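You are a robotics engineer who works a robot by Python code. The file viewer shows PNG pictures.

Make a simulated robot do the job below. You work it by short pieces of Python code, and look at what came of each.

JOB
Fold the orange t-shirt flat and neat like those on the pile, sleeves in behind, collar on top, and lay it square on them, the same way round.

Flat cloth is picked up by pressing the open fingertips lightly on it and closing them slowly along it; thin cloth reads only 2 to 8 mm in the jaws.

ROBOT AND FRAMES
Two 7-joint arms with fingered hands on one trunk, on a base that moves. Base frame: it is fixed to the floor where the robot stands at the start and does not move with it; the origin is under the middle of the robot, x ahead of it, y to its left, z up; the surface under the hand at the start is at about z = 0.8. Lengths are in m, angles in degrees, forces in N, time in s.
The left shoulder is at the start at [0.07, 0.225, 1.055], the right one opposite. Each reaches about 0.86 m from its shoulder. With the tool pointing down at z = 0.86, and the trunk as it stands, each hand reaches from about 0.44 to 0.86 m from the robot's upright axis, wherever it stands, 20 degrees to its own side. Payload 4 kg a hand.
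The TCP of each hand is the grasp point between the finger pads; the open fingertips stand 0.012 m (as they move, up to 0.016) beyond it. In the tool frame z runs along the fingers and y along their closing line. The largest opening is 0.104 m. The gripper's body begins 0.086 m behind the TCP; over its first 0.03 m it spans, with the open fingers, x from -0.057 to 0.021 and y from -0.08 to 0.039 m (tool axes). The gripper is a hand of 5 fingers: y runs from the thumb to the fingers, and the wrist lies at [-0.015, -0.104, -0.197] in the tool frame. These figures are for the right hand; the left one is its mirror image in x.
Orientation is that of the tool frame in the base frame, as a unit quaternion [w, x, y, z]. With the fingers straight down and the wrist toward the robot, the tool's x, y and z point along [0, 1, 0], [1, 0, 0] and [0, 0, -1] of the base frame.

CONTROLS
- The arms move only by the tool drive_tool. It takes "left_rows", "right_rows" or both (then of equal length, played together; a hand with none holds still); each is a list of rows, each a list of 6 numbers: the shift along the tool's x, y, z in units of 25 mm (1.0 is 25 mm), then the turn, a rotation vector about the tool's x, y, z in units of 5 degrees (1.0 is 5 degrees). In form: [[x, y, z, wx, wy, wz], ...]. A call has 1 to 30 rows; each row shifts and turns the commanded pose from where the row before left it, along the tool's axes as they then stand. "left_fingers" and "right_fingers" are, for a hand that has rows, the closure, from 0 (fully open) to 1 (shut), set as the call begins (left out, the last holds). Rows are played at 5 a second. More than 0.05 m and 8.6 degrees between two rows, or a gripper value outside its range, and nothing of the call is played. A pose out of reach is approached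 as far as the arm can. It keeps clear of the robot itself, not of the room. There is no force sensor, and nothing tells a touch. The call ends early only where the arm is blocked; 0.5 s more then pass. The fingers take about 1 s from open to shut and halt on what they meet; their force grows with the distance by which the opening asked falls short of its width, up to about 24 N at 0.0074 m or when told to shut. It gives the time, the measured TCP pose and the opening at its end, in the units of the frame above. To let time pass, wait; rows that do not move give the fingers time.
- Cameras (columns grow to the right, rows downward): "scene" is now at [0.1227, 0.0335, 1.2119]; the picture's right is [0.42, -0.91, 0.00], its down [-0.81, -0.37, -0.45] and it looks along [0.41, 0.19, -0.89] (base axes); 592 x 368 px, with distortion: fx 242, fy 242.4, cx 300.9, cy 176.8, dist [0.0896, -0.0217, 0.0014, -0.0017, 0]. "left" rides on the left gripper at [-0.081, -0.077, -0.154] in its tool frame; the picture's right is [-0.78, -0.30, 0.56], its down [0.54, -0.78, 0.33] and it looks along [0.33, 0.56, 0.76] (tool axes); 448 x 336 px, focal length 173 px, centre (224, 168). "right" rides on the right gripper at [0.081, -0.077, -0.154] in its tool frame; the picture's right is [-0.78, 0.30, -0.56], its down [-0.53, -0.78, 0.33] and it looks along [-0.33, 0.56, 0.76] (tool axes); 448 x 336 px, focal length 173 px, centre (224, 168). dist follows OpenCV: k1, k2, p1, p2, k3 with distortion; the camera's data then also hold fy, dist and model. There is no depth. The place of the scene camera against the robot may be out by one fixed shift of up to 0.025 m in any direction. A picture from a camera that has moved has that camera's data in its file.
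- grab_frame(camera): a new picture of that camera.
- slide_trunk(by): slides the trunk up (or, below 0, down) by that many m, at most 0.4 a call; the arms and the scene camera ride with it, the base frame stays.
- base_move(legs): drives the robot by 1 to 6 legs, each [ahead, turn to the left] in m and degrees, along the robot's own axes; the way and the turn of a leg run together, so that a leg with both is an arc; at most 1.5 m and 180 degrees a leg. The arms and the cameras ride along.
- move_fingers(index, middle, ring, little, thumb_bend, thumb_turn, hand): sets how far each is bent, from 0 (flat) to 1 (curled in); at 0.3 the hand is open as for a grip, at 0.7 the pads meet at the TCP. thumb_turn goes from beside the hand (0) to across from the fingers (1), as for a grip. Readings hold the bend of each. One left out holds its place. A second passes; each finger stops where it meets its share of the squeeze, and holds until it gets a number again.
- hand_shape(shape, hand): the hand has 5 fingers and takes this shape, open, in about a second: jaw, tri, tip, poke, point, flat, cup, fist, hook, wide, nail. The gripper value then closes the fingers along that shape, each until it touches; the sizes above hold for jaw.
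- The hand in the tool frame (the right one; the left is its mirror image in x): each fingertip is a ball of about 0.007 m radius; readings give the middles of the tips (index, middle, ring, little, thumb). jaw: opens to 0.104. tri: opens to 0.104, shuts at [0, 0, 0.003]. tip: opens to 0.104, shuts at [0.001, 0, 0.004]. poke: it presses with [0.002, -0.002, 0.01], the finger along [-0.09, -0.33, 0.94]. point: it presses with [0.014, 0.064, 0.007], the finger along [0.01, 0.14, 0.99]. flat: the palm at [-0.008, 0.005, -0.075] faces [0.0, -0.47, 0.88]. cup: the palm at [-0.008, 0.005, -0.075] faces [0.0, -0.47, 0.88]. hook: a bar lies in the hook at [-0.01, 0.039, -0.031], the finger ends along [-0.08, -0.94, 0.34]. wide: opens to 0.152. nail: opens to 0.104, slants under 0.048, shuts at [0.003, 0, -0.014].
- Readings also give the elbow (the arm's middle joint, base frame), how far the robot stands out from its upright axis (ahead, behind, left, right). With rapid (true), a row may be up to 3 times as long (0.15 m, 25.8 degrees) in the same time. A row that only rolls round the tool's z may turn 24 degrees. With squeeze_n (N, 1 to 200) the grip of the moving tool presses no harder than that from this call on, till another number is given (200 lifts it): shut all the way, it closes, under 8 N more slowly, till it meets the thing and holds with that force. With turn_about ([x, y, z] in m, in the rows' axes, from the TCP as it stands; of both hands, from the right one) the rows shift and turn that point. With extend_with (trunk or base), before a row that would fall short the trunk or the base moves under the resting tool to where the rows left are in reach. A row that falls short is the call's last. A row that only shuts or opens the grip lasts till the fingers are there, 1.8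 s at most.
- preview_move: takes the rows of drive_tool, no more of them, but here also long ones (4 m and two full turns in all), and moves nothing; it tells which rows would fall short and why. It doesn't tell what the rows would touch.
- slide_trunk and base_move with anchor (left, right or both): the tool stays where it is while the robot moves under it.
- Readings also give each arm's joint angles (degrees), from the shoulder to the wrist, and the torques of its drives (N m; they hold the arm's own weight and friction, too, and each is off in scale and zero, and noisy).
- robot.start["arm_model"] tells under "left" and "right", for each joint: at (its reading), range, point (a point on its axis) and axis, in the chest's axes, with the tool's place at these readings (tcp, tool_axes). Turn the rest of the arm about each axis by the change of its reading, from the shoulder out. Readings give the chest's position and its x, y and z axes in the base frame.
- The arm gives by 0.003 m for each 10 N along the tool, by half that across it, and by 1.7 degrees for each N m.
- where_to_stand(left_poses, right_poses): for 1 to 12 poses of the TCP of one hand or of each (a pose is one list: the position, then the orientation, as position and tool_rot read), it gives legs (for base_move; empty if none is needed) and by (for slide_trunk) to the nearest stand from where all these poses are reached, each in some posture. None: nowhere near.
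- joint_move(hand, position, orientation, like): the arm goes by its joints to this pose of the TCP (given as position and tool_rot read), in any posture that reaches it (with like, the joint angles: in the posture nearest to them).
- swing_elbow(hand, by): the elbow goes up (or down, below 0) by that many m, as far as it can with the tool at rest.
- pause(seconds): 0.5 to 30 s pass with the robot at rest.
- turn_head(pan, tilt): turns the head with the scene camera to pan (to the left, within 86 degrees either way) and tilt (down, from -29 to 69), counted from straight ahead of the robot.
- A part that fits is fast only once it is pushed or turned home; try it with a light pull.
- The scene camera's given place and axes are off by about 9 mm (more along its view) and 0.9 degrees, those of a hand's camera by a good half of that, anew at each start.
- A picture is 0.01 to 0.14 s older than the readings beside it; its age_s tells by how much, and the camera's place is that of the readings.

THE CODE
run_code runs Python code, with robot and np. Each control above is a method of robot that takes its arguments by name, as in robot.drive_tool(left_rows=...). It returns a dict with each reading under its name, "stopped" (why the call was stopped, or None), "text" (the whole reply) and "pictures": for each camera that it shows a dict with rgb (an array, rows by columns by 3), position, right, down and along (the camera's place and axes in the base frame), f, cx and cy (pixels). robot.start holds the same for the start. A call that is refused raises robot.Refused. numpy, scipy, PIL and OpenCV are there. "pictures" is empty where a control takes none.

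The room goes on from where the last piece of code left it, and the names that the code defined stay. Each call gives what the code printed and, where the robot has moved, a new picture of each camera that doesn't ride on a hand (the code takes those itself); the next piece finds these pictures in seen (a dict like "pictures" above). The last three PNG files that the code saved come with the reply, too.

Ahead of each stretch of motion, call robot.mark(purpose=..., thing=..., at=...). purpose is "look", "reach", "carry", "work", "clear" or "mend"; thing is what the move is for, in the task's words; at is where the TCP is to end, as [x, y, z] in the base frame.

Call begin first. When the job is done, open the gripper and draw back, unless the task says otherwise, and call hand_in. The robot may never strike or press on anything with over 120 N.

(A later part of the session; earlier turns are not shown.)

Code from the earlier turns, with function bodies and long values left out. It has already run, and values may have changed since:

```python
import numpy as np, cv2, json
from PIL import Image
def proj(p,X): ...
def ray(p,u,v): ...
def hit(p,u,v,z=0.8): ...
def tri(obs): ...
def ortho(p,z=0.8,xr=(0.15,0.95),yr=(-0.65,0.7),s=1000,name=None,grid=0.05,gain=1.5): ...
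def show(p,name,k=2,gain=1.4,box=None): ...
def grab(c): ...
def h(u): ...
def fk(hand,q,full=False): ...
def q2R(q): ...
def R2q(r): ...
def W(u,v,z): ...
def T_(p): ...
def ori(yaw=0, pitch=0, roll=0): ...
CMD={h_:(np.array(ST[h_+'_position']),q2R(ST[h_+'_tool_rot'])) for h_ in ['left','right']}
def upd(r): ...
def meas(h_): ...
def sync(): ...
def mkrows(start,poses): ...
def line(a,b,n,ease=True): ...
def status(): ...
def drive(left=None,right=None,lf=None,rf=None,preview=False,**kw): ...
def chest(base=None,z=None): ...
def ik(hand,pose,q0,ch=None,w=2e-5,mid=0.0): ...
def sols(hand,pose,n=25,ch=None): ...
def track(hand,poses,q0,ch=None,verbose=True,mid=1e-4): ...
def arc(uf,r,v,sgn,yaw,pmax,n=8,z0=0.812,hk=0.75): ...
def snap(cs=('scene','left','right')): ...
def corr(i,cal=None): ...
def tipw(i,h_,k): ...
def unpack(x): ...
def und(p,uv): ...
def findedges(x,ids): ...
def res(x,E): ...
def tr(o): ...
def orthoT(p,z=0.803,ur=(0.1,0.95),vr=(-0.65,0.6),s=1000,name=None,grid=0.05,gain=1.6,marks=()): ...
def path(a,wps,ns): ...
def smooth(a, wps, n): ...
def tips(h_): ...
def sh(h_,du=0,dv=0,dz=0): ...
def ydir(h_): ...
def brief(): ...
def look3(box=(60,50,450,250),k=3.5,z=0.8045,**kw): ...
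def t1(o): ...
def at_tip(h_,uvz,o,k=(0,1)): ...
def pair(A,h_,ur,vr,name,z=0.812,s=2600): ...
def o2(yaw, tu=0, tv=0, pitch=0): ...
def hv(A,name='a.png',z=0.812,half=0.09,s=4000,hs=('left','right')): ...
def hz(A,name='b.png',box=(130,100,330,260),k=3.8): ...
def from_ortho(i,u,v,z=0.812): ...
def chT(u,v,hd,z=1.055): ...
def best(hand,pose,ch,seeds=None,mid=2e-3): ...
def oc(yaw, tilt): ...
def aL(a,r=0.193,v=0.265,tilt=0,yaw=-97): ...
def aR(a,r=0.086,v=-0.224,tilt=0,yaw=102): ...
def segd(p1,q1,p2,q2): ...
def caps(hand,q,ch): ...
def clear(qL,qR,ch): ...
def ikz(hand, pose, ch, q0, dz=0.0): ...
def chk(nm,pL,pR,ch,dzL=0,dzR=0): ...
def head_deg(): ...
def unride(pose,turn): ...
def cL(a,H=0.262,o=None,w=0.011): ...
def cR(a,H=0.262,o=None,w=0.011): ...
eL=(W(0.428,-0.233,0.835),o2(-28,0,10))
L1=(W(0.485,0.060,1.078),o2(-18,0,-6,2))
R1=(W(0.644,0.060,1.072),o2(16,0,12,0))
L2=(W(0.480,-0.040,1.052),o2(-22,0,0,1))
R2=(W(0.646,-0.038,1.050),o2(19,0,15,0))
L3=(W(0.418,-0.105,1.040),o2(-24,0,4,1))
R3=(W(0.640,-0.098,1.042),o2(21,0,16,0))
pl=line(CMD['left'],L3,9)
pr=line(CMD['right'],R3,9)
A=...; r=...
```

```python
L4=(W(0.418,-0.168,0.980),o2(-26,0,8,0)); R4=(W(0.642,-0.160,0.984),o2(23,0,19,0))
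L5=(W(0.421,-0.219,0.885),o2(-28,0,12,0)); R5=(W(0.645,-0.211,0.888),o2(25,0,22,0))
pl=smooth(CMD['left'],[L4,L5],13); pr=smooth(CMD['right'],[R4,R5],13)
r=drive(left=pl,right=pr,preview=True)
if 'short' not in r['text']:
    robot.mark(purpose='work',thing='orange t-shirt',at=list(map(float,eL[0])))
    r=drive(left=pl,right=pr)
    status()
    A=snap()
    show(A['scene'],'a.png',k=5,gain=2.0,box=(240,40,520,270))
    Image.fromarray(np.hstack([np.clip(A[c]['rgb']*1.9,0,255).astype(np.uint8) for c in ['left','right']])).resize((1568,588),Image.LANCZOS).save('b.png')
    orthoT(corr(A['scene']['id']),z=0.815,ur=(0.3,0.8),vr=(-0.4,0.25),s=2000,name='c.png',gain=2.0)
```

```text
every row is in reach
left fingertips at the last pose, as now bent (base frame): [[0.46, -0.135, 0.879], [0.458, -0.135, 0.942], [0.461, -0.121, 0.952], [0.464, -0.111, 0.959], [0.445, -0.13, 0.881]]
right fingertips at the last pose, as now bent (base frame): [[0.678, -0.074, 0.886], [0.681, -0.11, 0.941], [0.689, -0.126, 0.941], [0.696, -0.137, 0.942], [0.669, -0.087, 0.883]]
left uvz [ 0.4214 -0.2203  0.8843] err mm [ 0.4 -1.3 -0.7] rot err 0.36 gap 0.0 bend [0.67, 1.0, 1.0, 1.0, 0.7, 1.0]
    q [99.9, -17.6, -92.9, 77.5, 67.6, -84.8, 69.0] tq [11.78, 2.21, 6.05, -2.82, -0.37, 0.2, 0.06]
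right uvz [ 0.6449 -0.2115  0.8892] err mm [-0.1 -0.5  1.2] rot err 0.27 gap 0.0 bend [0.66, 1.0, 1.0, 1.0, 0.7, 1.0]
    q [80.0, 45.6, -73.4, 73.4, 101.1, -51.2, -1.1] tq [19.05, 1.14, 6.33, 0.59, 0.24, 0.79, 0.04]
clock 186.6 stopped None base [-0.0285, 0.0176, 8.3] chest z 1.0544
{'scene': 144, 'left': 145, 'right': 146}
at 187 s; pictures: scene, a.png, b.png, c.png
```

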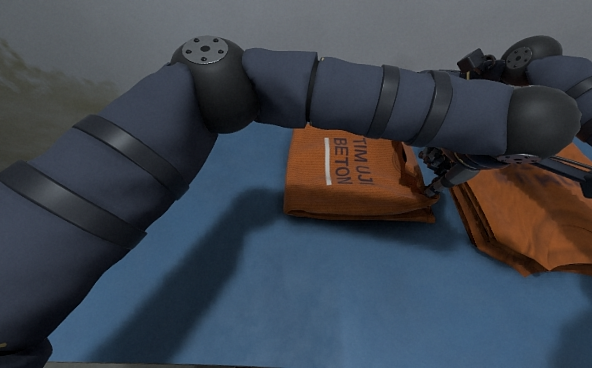

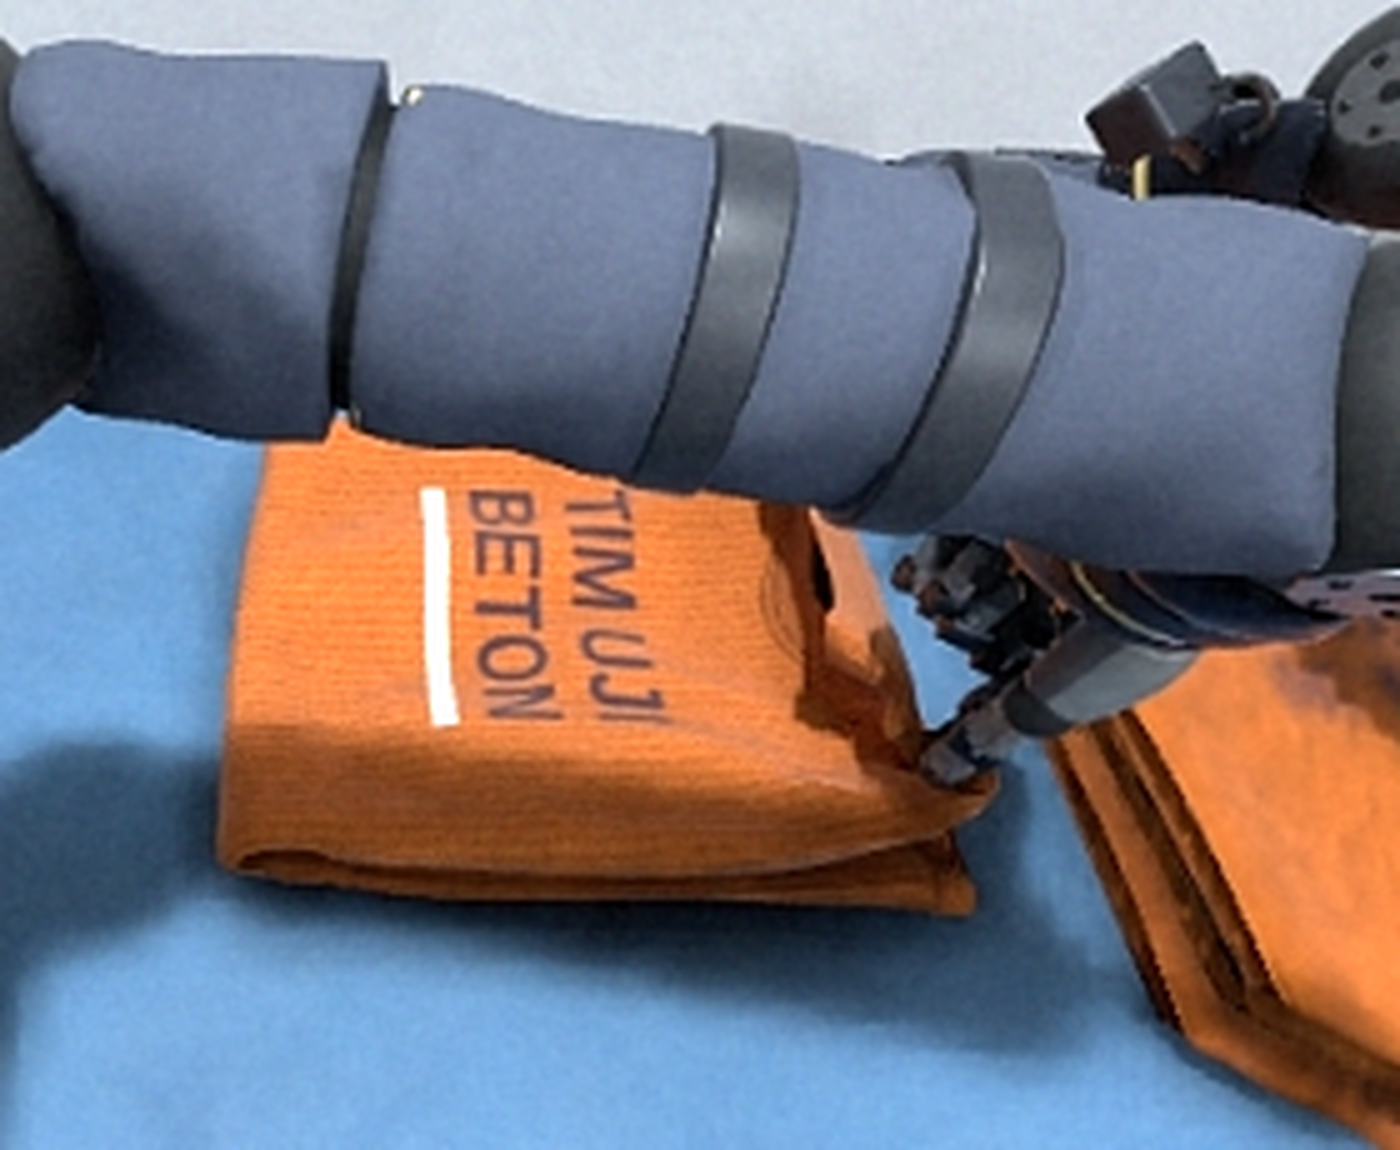

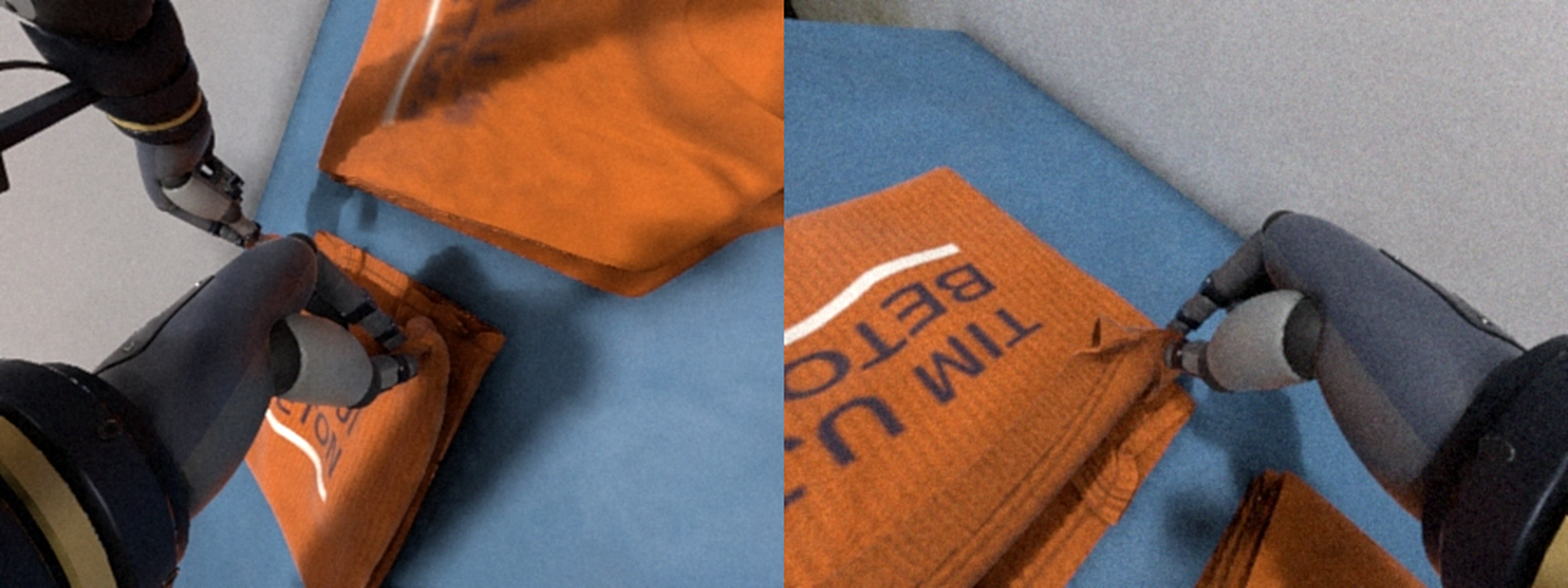

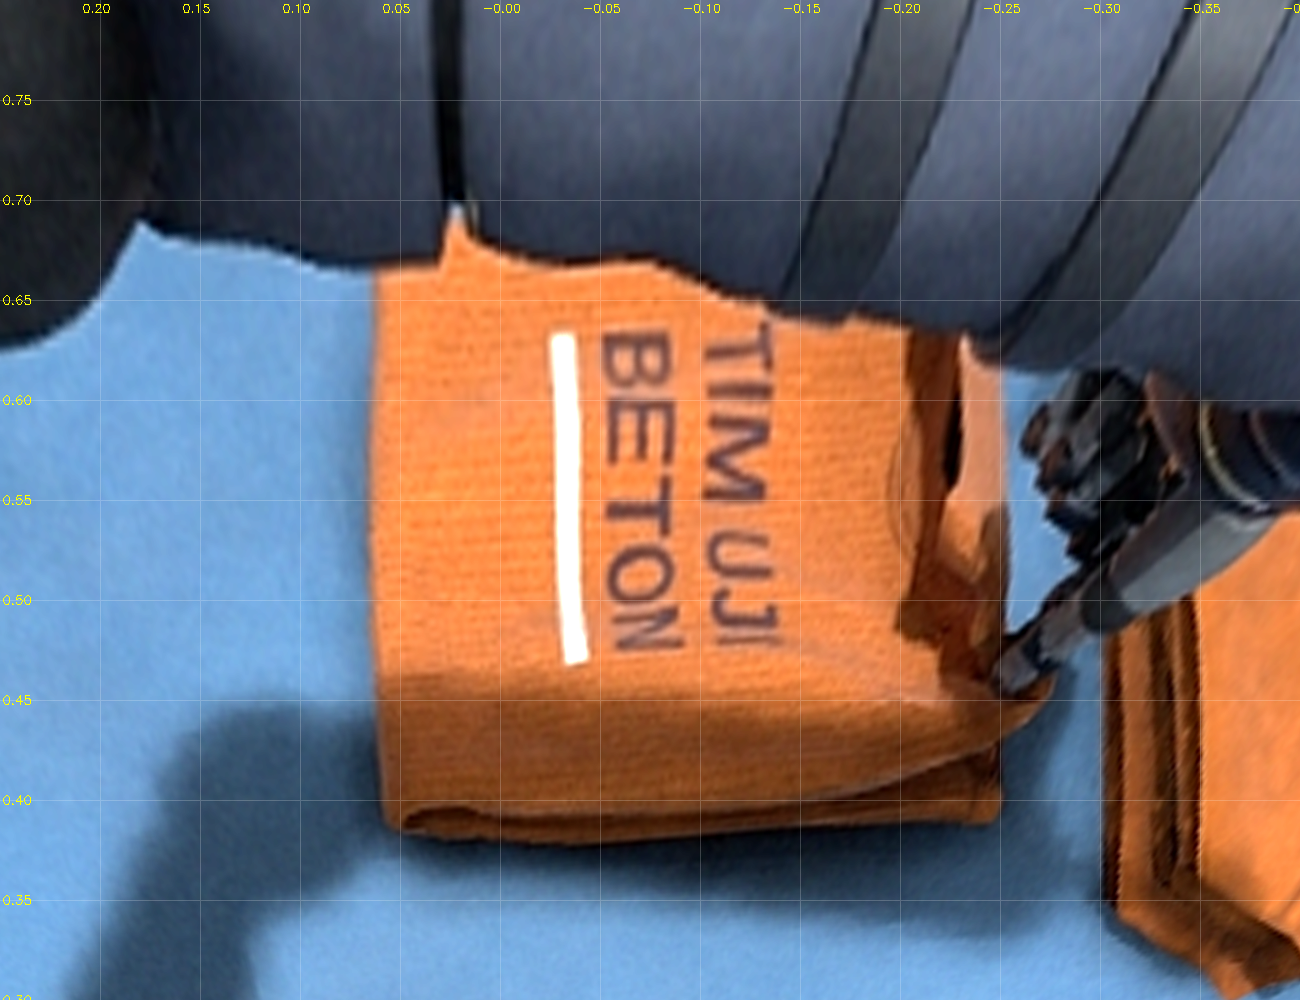

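```python
show(A['left'],'a.png',k=5,gain=2.2,box=(100,100,330,336))
show(A['right'],'b.png',k=4,gain=2.2,box=(0,80,320,336))
a=orthoT(corr(A['left']['id']),z=0.81,ur=(0.3,0.76),vr=(-0.36,0.12),s=1600,gain=2.1)
b=orthoT(corr(A['right']['id']),z=0.815,ur=(0.3,0.76),vr=(-0.36,0.12),s=1600,gain=2.1)
Image.fromarray(np.hstack([a,b])).save('c.png')
print(tips('left').round(3),tips('right').round(3))
```

```text
[[ 0.425 -0.222  0.878]
 [ 0.423 -0.223  0.942]
 [ 0.428 -0.209  0.951]
 [ 0.434 -0.2    0.959]
 [ 0.411 -0.215  0.881]] [[ 0.65  -0.206  0.886]
 [ 0.647 -0.241  0.941]
 [ 0.651 -0.258  0.941]
 [ 0.657 -0.271  0.942]
 [ 0.639 -0.216  0.882]]
at 187 s; pictures: a.png, b.png, c.png
```

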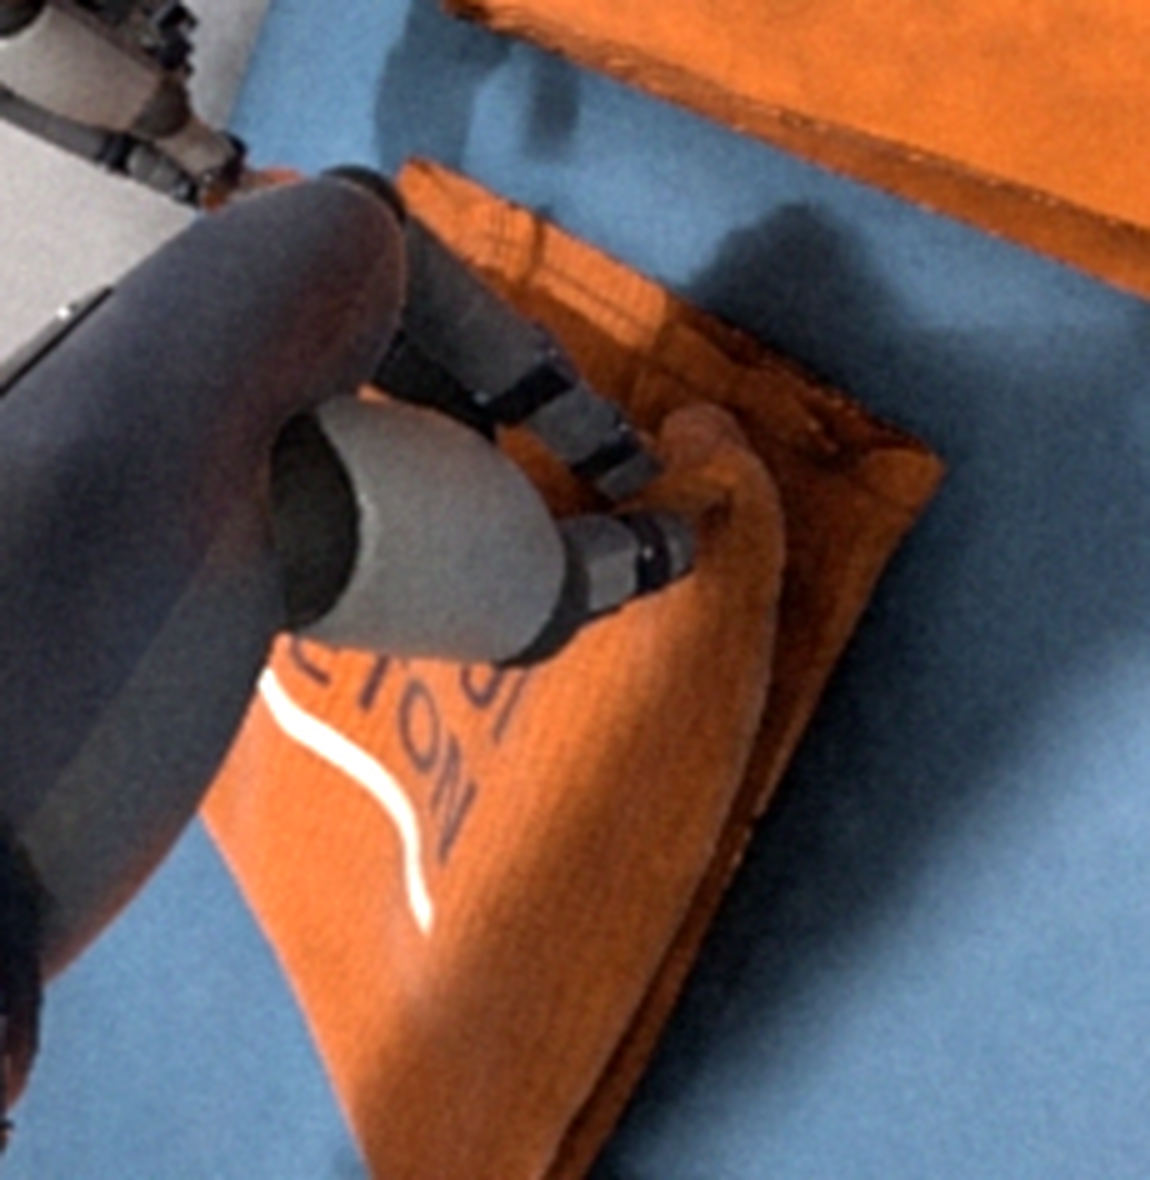

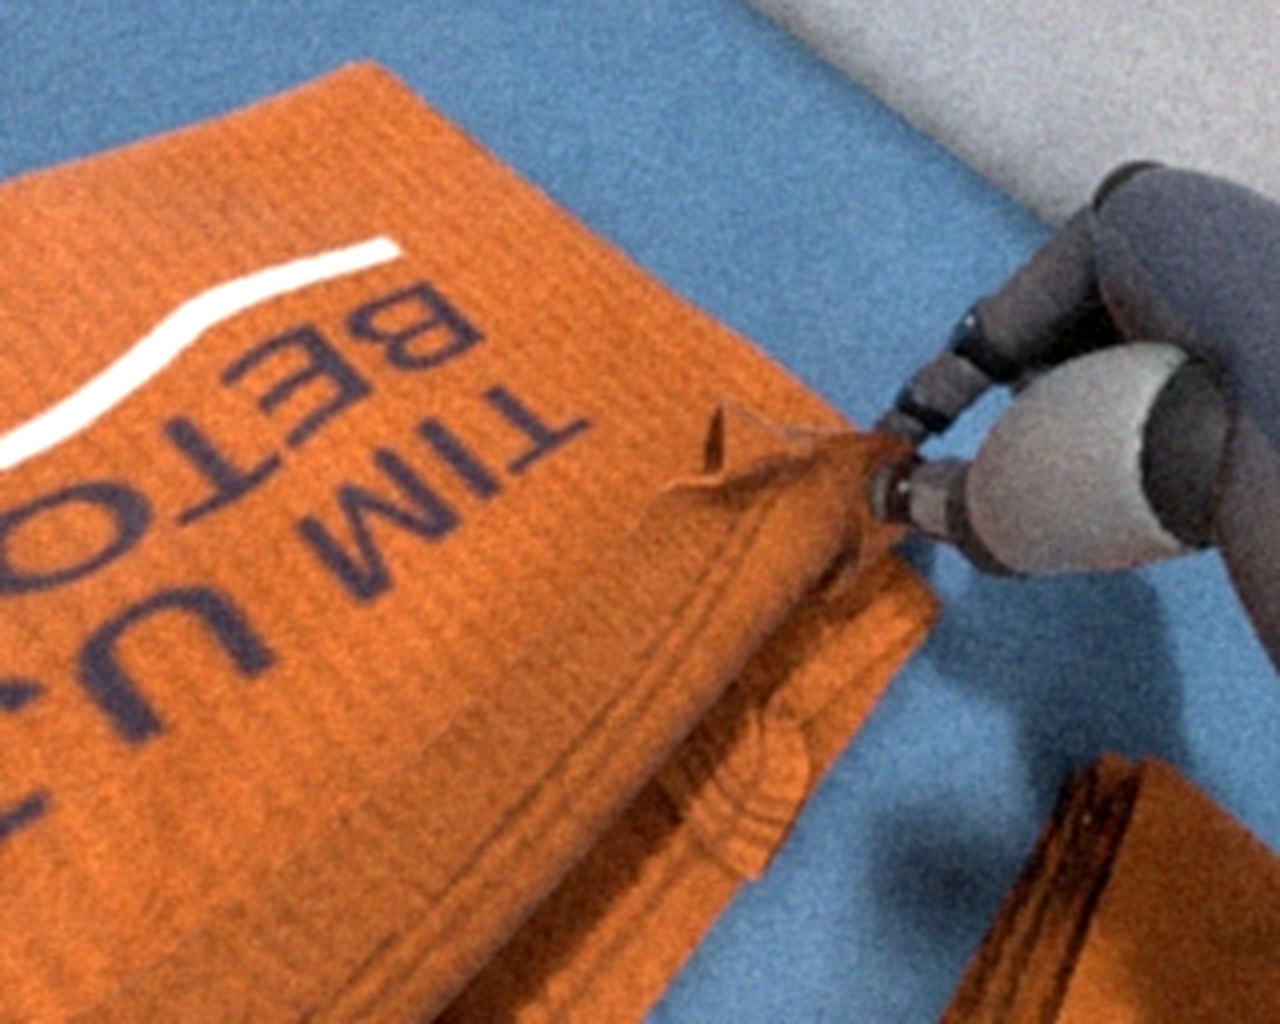

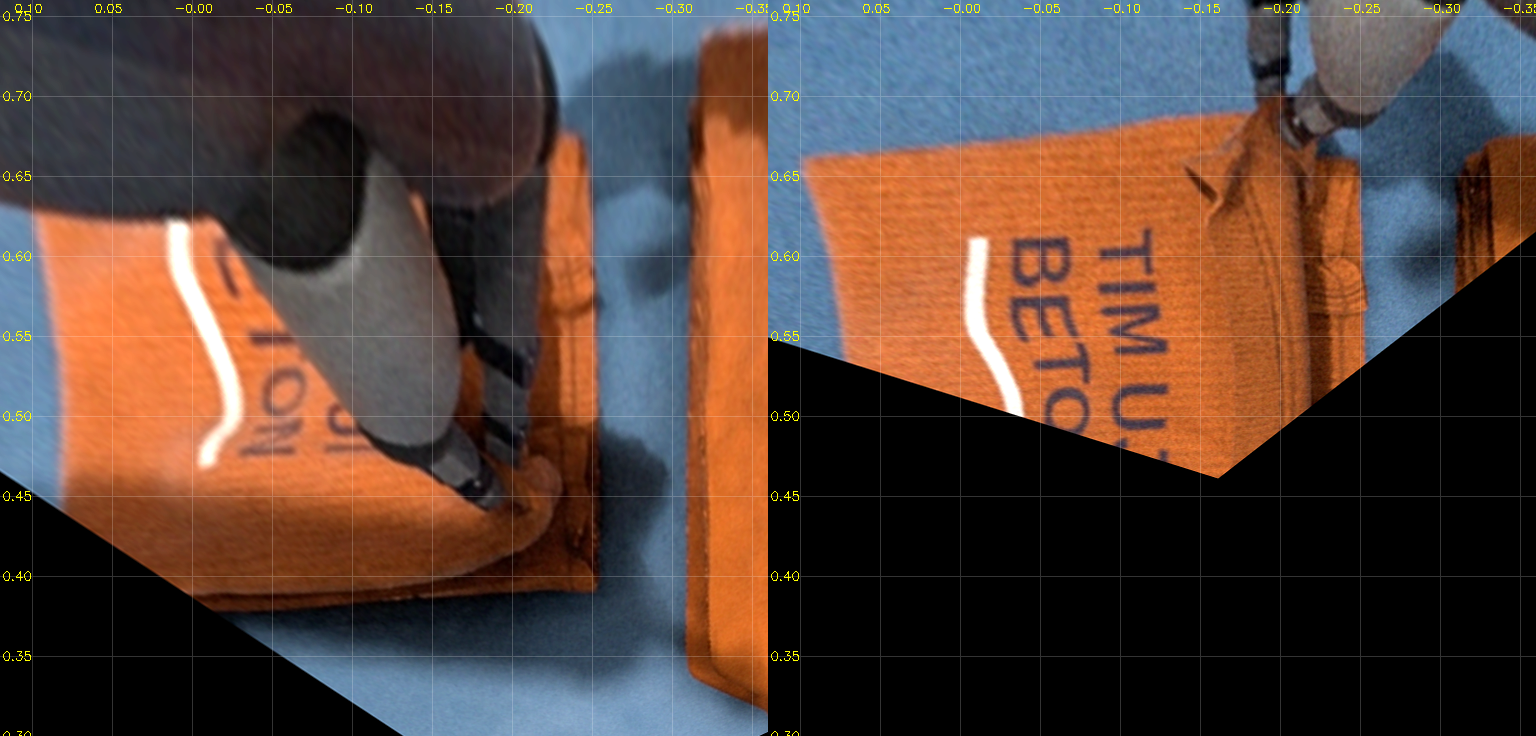

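```python
eL=(W(0.420,-0.233,0.836),o2(-28,0,16)); eR=(W(0.646,-0.226,0.836),o2(25,0,24))
pl=line(CMD['left'],eL,7); pr=line(CMD['right'],eR,7)
r=drive(left=pl,right=pr,preview=True)
print(robot.start['arm_model']['left'] if False else [j['range'] for j in robot.start['arm_model']['left']['joints']] if 'joints' in robot.start['arm_model']['left'] else robot.start['arm_model']['left'].keys())
if 'short' not in r['text']:
    robot.mark(purpose='work',thing='orange t-shirt',at=list(map(float,eL[0])))
    r=drive(left=pl,right=pr)
    status()
    A=snap()
    show(A['scene'],'a.png',k=5,gain=2.0,box=(240,40,520,270))
    Image.fromarray(np.hstack([np.clip(A[c]['rgb']*1.9,0,255).astype(np.uint8) for c in ['left','right']])).resize((1568,588),Image.LANCZOS).save('b.png')
    a=orthoT(corr(A['left']['id']),z=0.815,ur=(0.3,0.76),vr=(-0.36,0.12),s=1600,gain=2.1)
    b=orthoT(corr(A['right']['id']),z=0.815,ur=(0.3,0.76),vr=(-0.36,0.12),s=1600,gain=2.1)
    Image.fromarray(np.hstack([a,b])).save('c.png')
```

```text
left hand would fall short: row 5, 6, 7 (row 5: the arm would meet the robot's body; short by 0.003 m and 0.0 degrees; no clear posture reaches the last pose from here; it does with the tool turned by [-4.0, -14.0, -4.0] degrees about the base axes; with extend_with the robot looks for a place from which the rows are in reach)
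left fingertips at the last pose, as now bent (base frame): [[0.462, -0.149, 0.829], [0.461, -0.153, 0.893], [0.464, -0.14, 0.904], [0.467, -0.13, 0.911], [0.447, -0.144, 0.833]]
right fingertips at the last pose, as now bent (base frame): [[0.682, -0.089, 0.834], [0.686, -0.127, 0.887], [0.693, -0.143, 0.887], [0.7, -0.153, 0.888], [0.673, -0.101, 0.831]]
dict_keys(['at', 'range', 'point', 'axis', 'slides', 'tcp', 'tool_axes'])
at 188 s; pictures: scene
```

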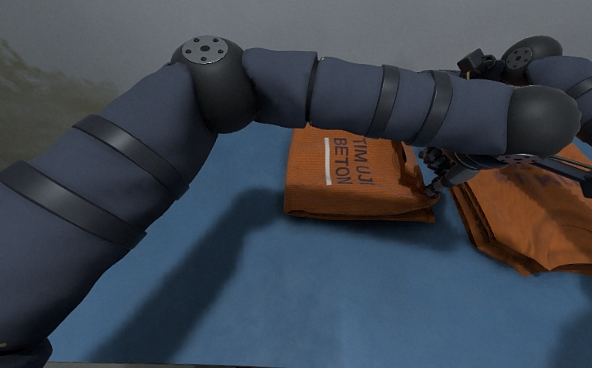

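```python
print(robot.start['arm_model']['left']['range'])
for o_ in [(-28,0,10),(-28,0,12),(-28,4,12),(-24,0,10),(-28,6,14),(-32,0,12),(-28,0,6)]:
    eL=(W(0.420,-0.233,0.836),o2(*o_))
    pl=line(CMD['left'],eL,7); pr=line(CMD['right'],eR,7)
    r=robot.preview_move(left_rows=mkrows(CMD['left'],pl),right_rows=mkrows(CMD['right'],pr))
    print(o_, r['text'].split('\n')[0][:200])
```

```text
[[-66.0, 170.0], [-23.0, 147.0], [-147.0, 147.0], [2.0, 144.0], [-164.0, 164.0], [-115.0, 115.0], [-172.0, 172.0]]
(-28, 0, 10) every row is in reach
(-28, 0, 12) every row is in reach
(-28, 4, 12) every row is in reach
(-24, 0, 10) every row is in reach
(-28, 6, 14) every row is in reach
(-32, 0, 12) every row is in reach
(-28, 0, 6) every row is in reach
at 188 s; pictures: scene
```

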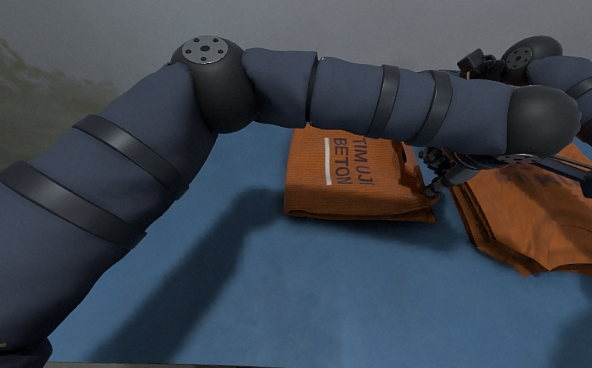

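```python
eL=(W(0.420,-0.233,0.836),o2(-28,0,11))
pl=line(CMD['left'],eL,7); pr=line(CMD['right'],eR,7)
robot.mark(purpose='work',thing='orange t-shirt',at=list(map(float,eL[0])))
r=drive(left=pl,right=pr)
status()
A=snap()
show(A['scene'],'a.png',k=5,gain=2.0,box=(240,40,520,270))
Image.fromarray(np.hstack([np.clip(A[c]['rgb']*1.9,0,255).astype(np.uint8) for c in ['left','right']])).resize((1568,588),Image.LANCZOS).save('b.png')
a=orthoT(corr(A['left']['id']),z=0.815,ur=(0.3,0.76),vr=(-0.36,0.12),s=1600,gain=2.1)
b=orthoT(corr(A['right']['id']),z=0.815,ur=(0.3,0.76),vr=(-0.36,0.12),s=1600,gain=2.1)
Image.fromarray(np.hstack([a,b])).save('c.png')
```

```text
left uvz [ 0.4198 -0.2342  0.836 ] err mm [-0.2 -1.2  0. ] rot err 0.18 gap 0.0 bend [0.67, 1.0, 1.0, 1.0, 0.7, 1.0]
    q [89.9, -19.4, -92.3, 75.4, 57.4, -85.1, 68.6] tq [11.26, -0.66, 5.78, -1.73, -0.28, 0.17, 0.06]
right uvz [ 0.6459 -0.2261  0.8375] err mm [-0.1 -0.1  1.5] rot err 0.33 gap 0.0 bend [0.67, 1.0, 1.0, 1.0, 0.7, 1.0]
    q [73.1, 45.9, -71.6, 70.2, 104.9, -47.2, -9.1] tq [17.75, 2.39, 5.63, 1.14, 0.23, 0.71, 0.04]
clock 189.7 stopped None base [-0.0285, 0.0176, 8.3] chest z 1.055
{'scene': 147, 'left': 148, 'right': 149}
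at 190 s; pictures: scene, a.png, b.png, c.png
```

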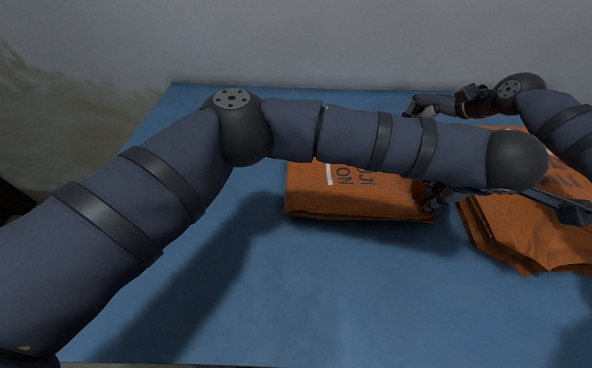

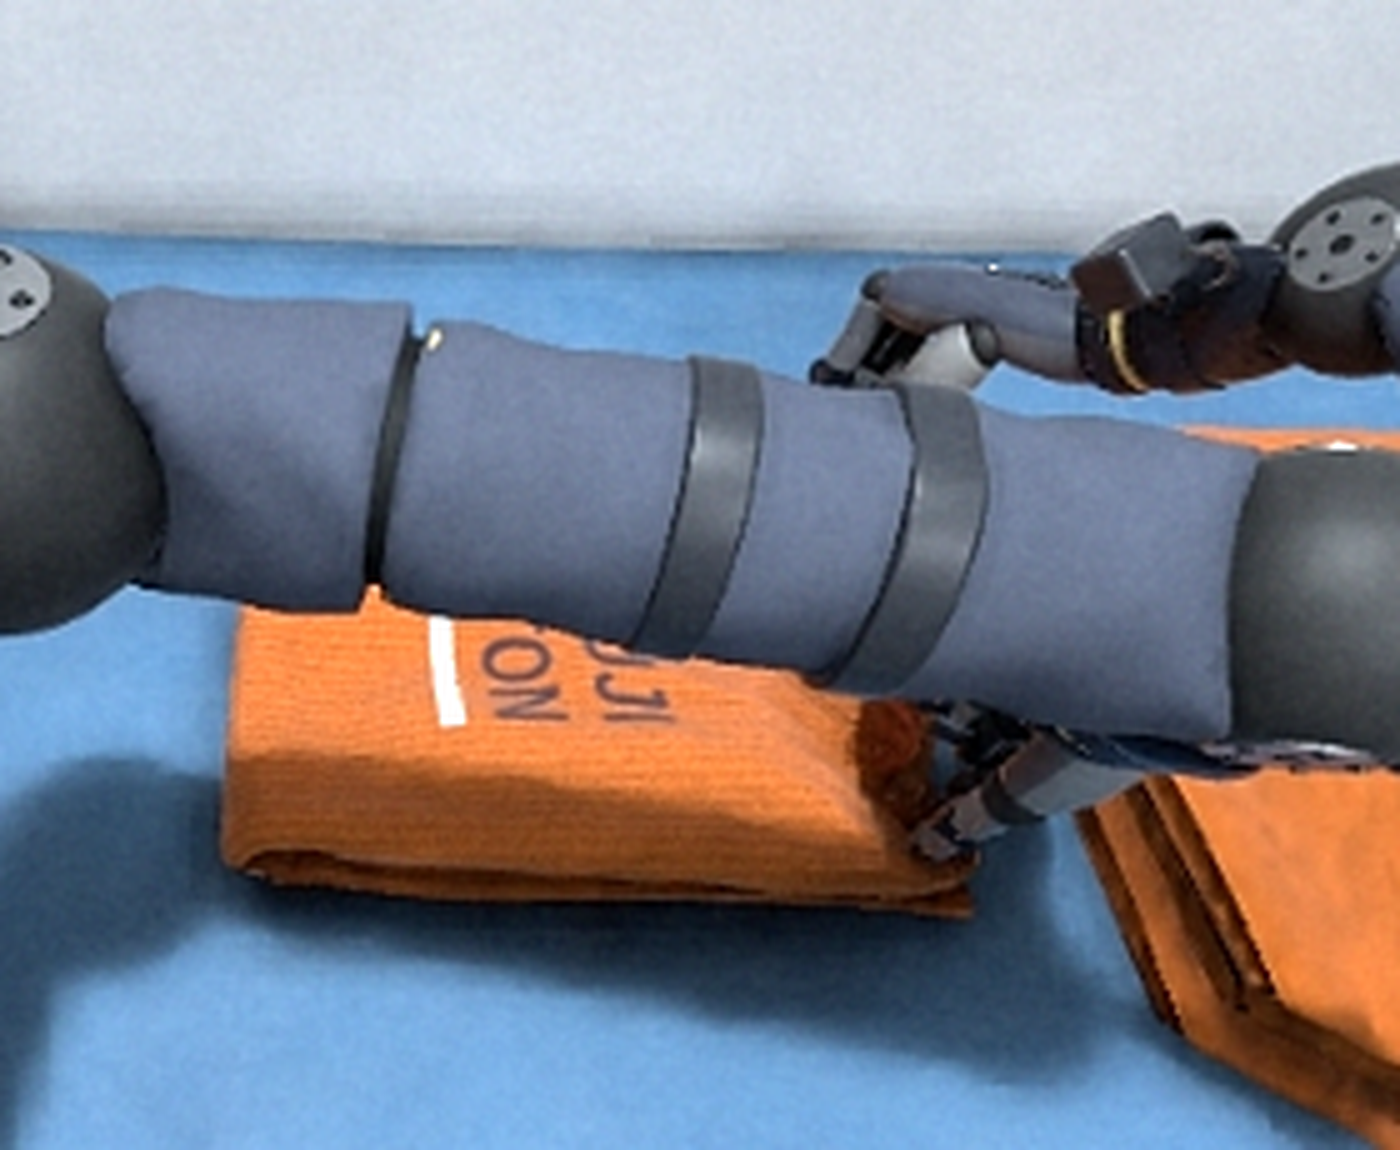

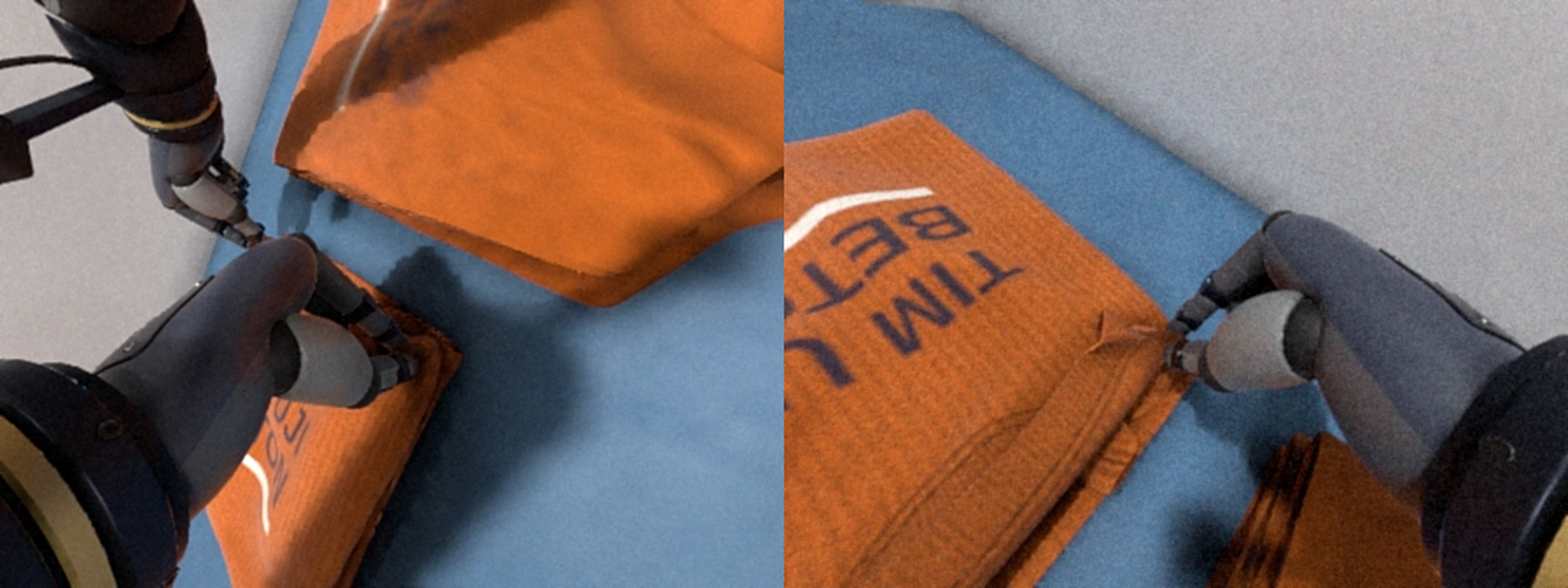

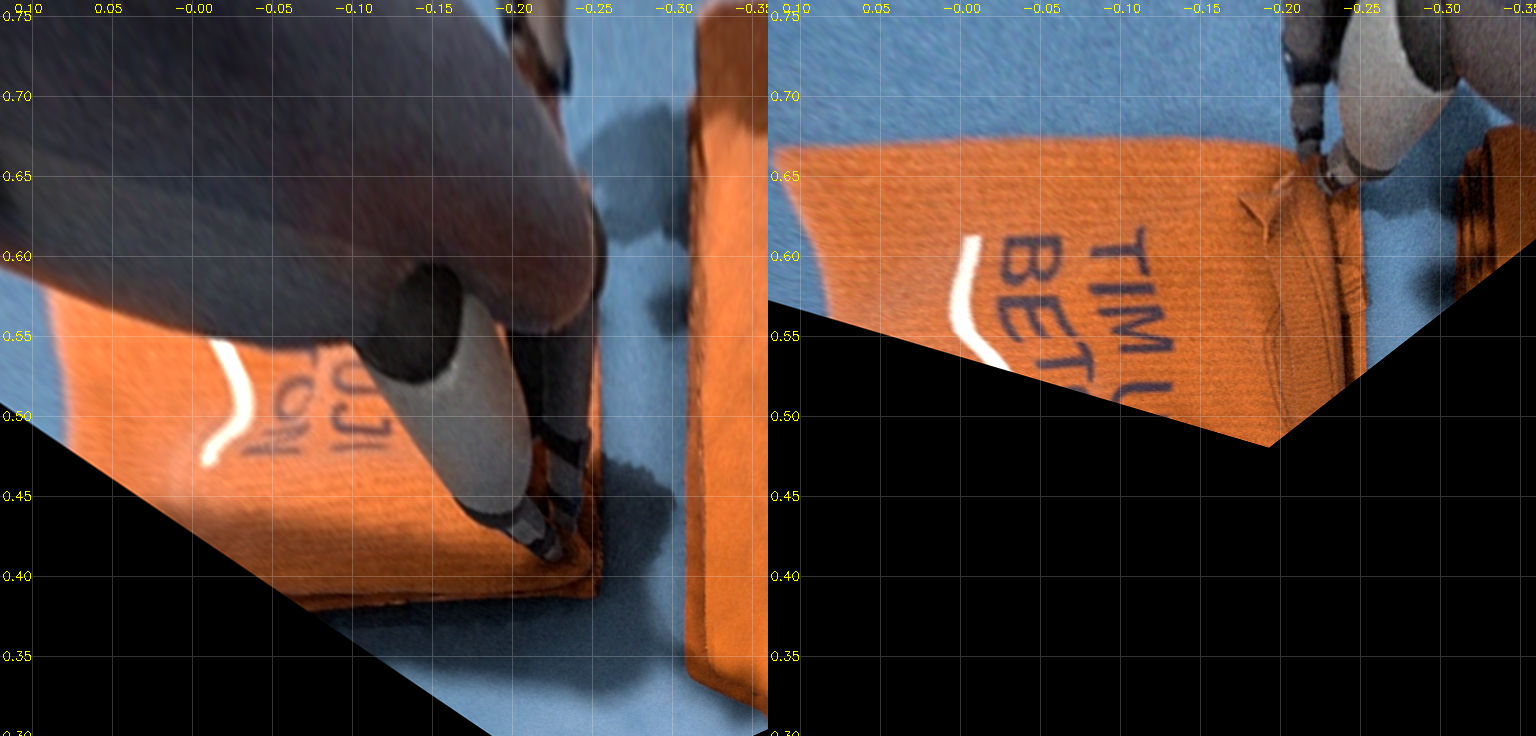

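```python
upL=(W(0.412,-0.232,0.905),o2(-24,0,6)); upR=(W(0.652,-0.236,0.905),o2(25,0,18))
pl=[CMD['left']]*3+smooth(CMD['left'],[(W(0.418,-0.237,0.862),o2(-27,0,9)),upL],7)
pr=[CMD['right']]*3+smooth(CMD['right'],[(W(0.648,-0.234,0.862),o2(25,0,22)),upR],7)
r=drive(left=pl,right=pr,preview=True)
if 'short' not in r['text']:
    robot.mark(purpose='clear',thing='orange t-shirt',at=list(map(float,upL[0])))
    r=drive(left=pl,right=pr,lf=0.66,rf=0.66)
    status()
    A=snap()
    show(A['scene'],'a.png',k=5,gain=2.0,box=(240,40,520,270))
    Image.fromarray(np.hstack([np.clip(A[c]['rgb']*1.9,0,255).astype(np.uint8) for c in ['left','right']])).resize((1568,588),Image.LANCZOS).save('b.png')
    a=orthoT(corr(A['left']['id']),z=0.815,ur=(0.3,0.76),vr=(-0.36,0.12),s=1600,gain=2.1)
    b=orthoT(corr(A['right']['id']),z=0.815,ur=(0.3,0.76),vr=(-0.36,0.12),s=1600,gain=2.1)
    Image.fromarray(np.hstack([a,b])).save('c.png')
```

```text
every row is in reach
left fingertips at the last pose, as now bent (base frame): [[0.454, -0.15, 0.899], [0.45, -0.144, 0.962], [0.452, -0.129, 0.971], [0.454, -0.117, 0.977], [0.439, -0.146, 0.901]]
right fingertips at the last pose, as now bent (base frame): [[0.689, -0.098, 0.902], [0.692, -0.13, 0.959], [0.7, -0.146, 0.961], [0.707, -0.157, 0.963], [0.681, -0.11, 0.9]]
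left uvz [ 0.4126 -0.2334  0.9046] err mm [ 0.6 -1.4 -0.4] rot err 0.27 gap 0.0351 bend [0.55, 0.93, 0.95, 0.96, 0.56, 1.0]
    q [97.6, -17.2, -87.8, 80.0, 62.3, -87.7, 74.9] tq [11.04, 1.05, 6.2, -2.91, -0.43, 0.05, -0.09]
right uvz [ 0.6522 -0.2365  0.9059] err mm [ 0.2 -0.5  0.9] rot err 0.26 gap 0.0373 bend [0.55, 0.93, 0.95, 0.96, 0.56, 1.0]
    q [82.2, 45.2, -72.3, 70.0, 99.6, -55.7, -3.6] tq [18.24, 1.04, 6.23, 0.74, 0.33, 0.8, 0.0]
clock 193.1 stopped None base [-0.0285, 0.0176, 8.3] chest z 1.0557
{'scene': 150, 'left': 151, 'right': 152}
at 193 s; pictures: scene, a.png, b.png, c.png
```

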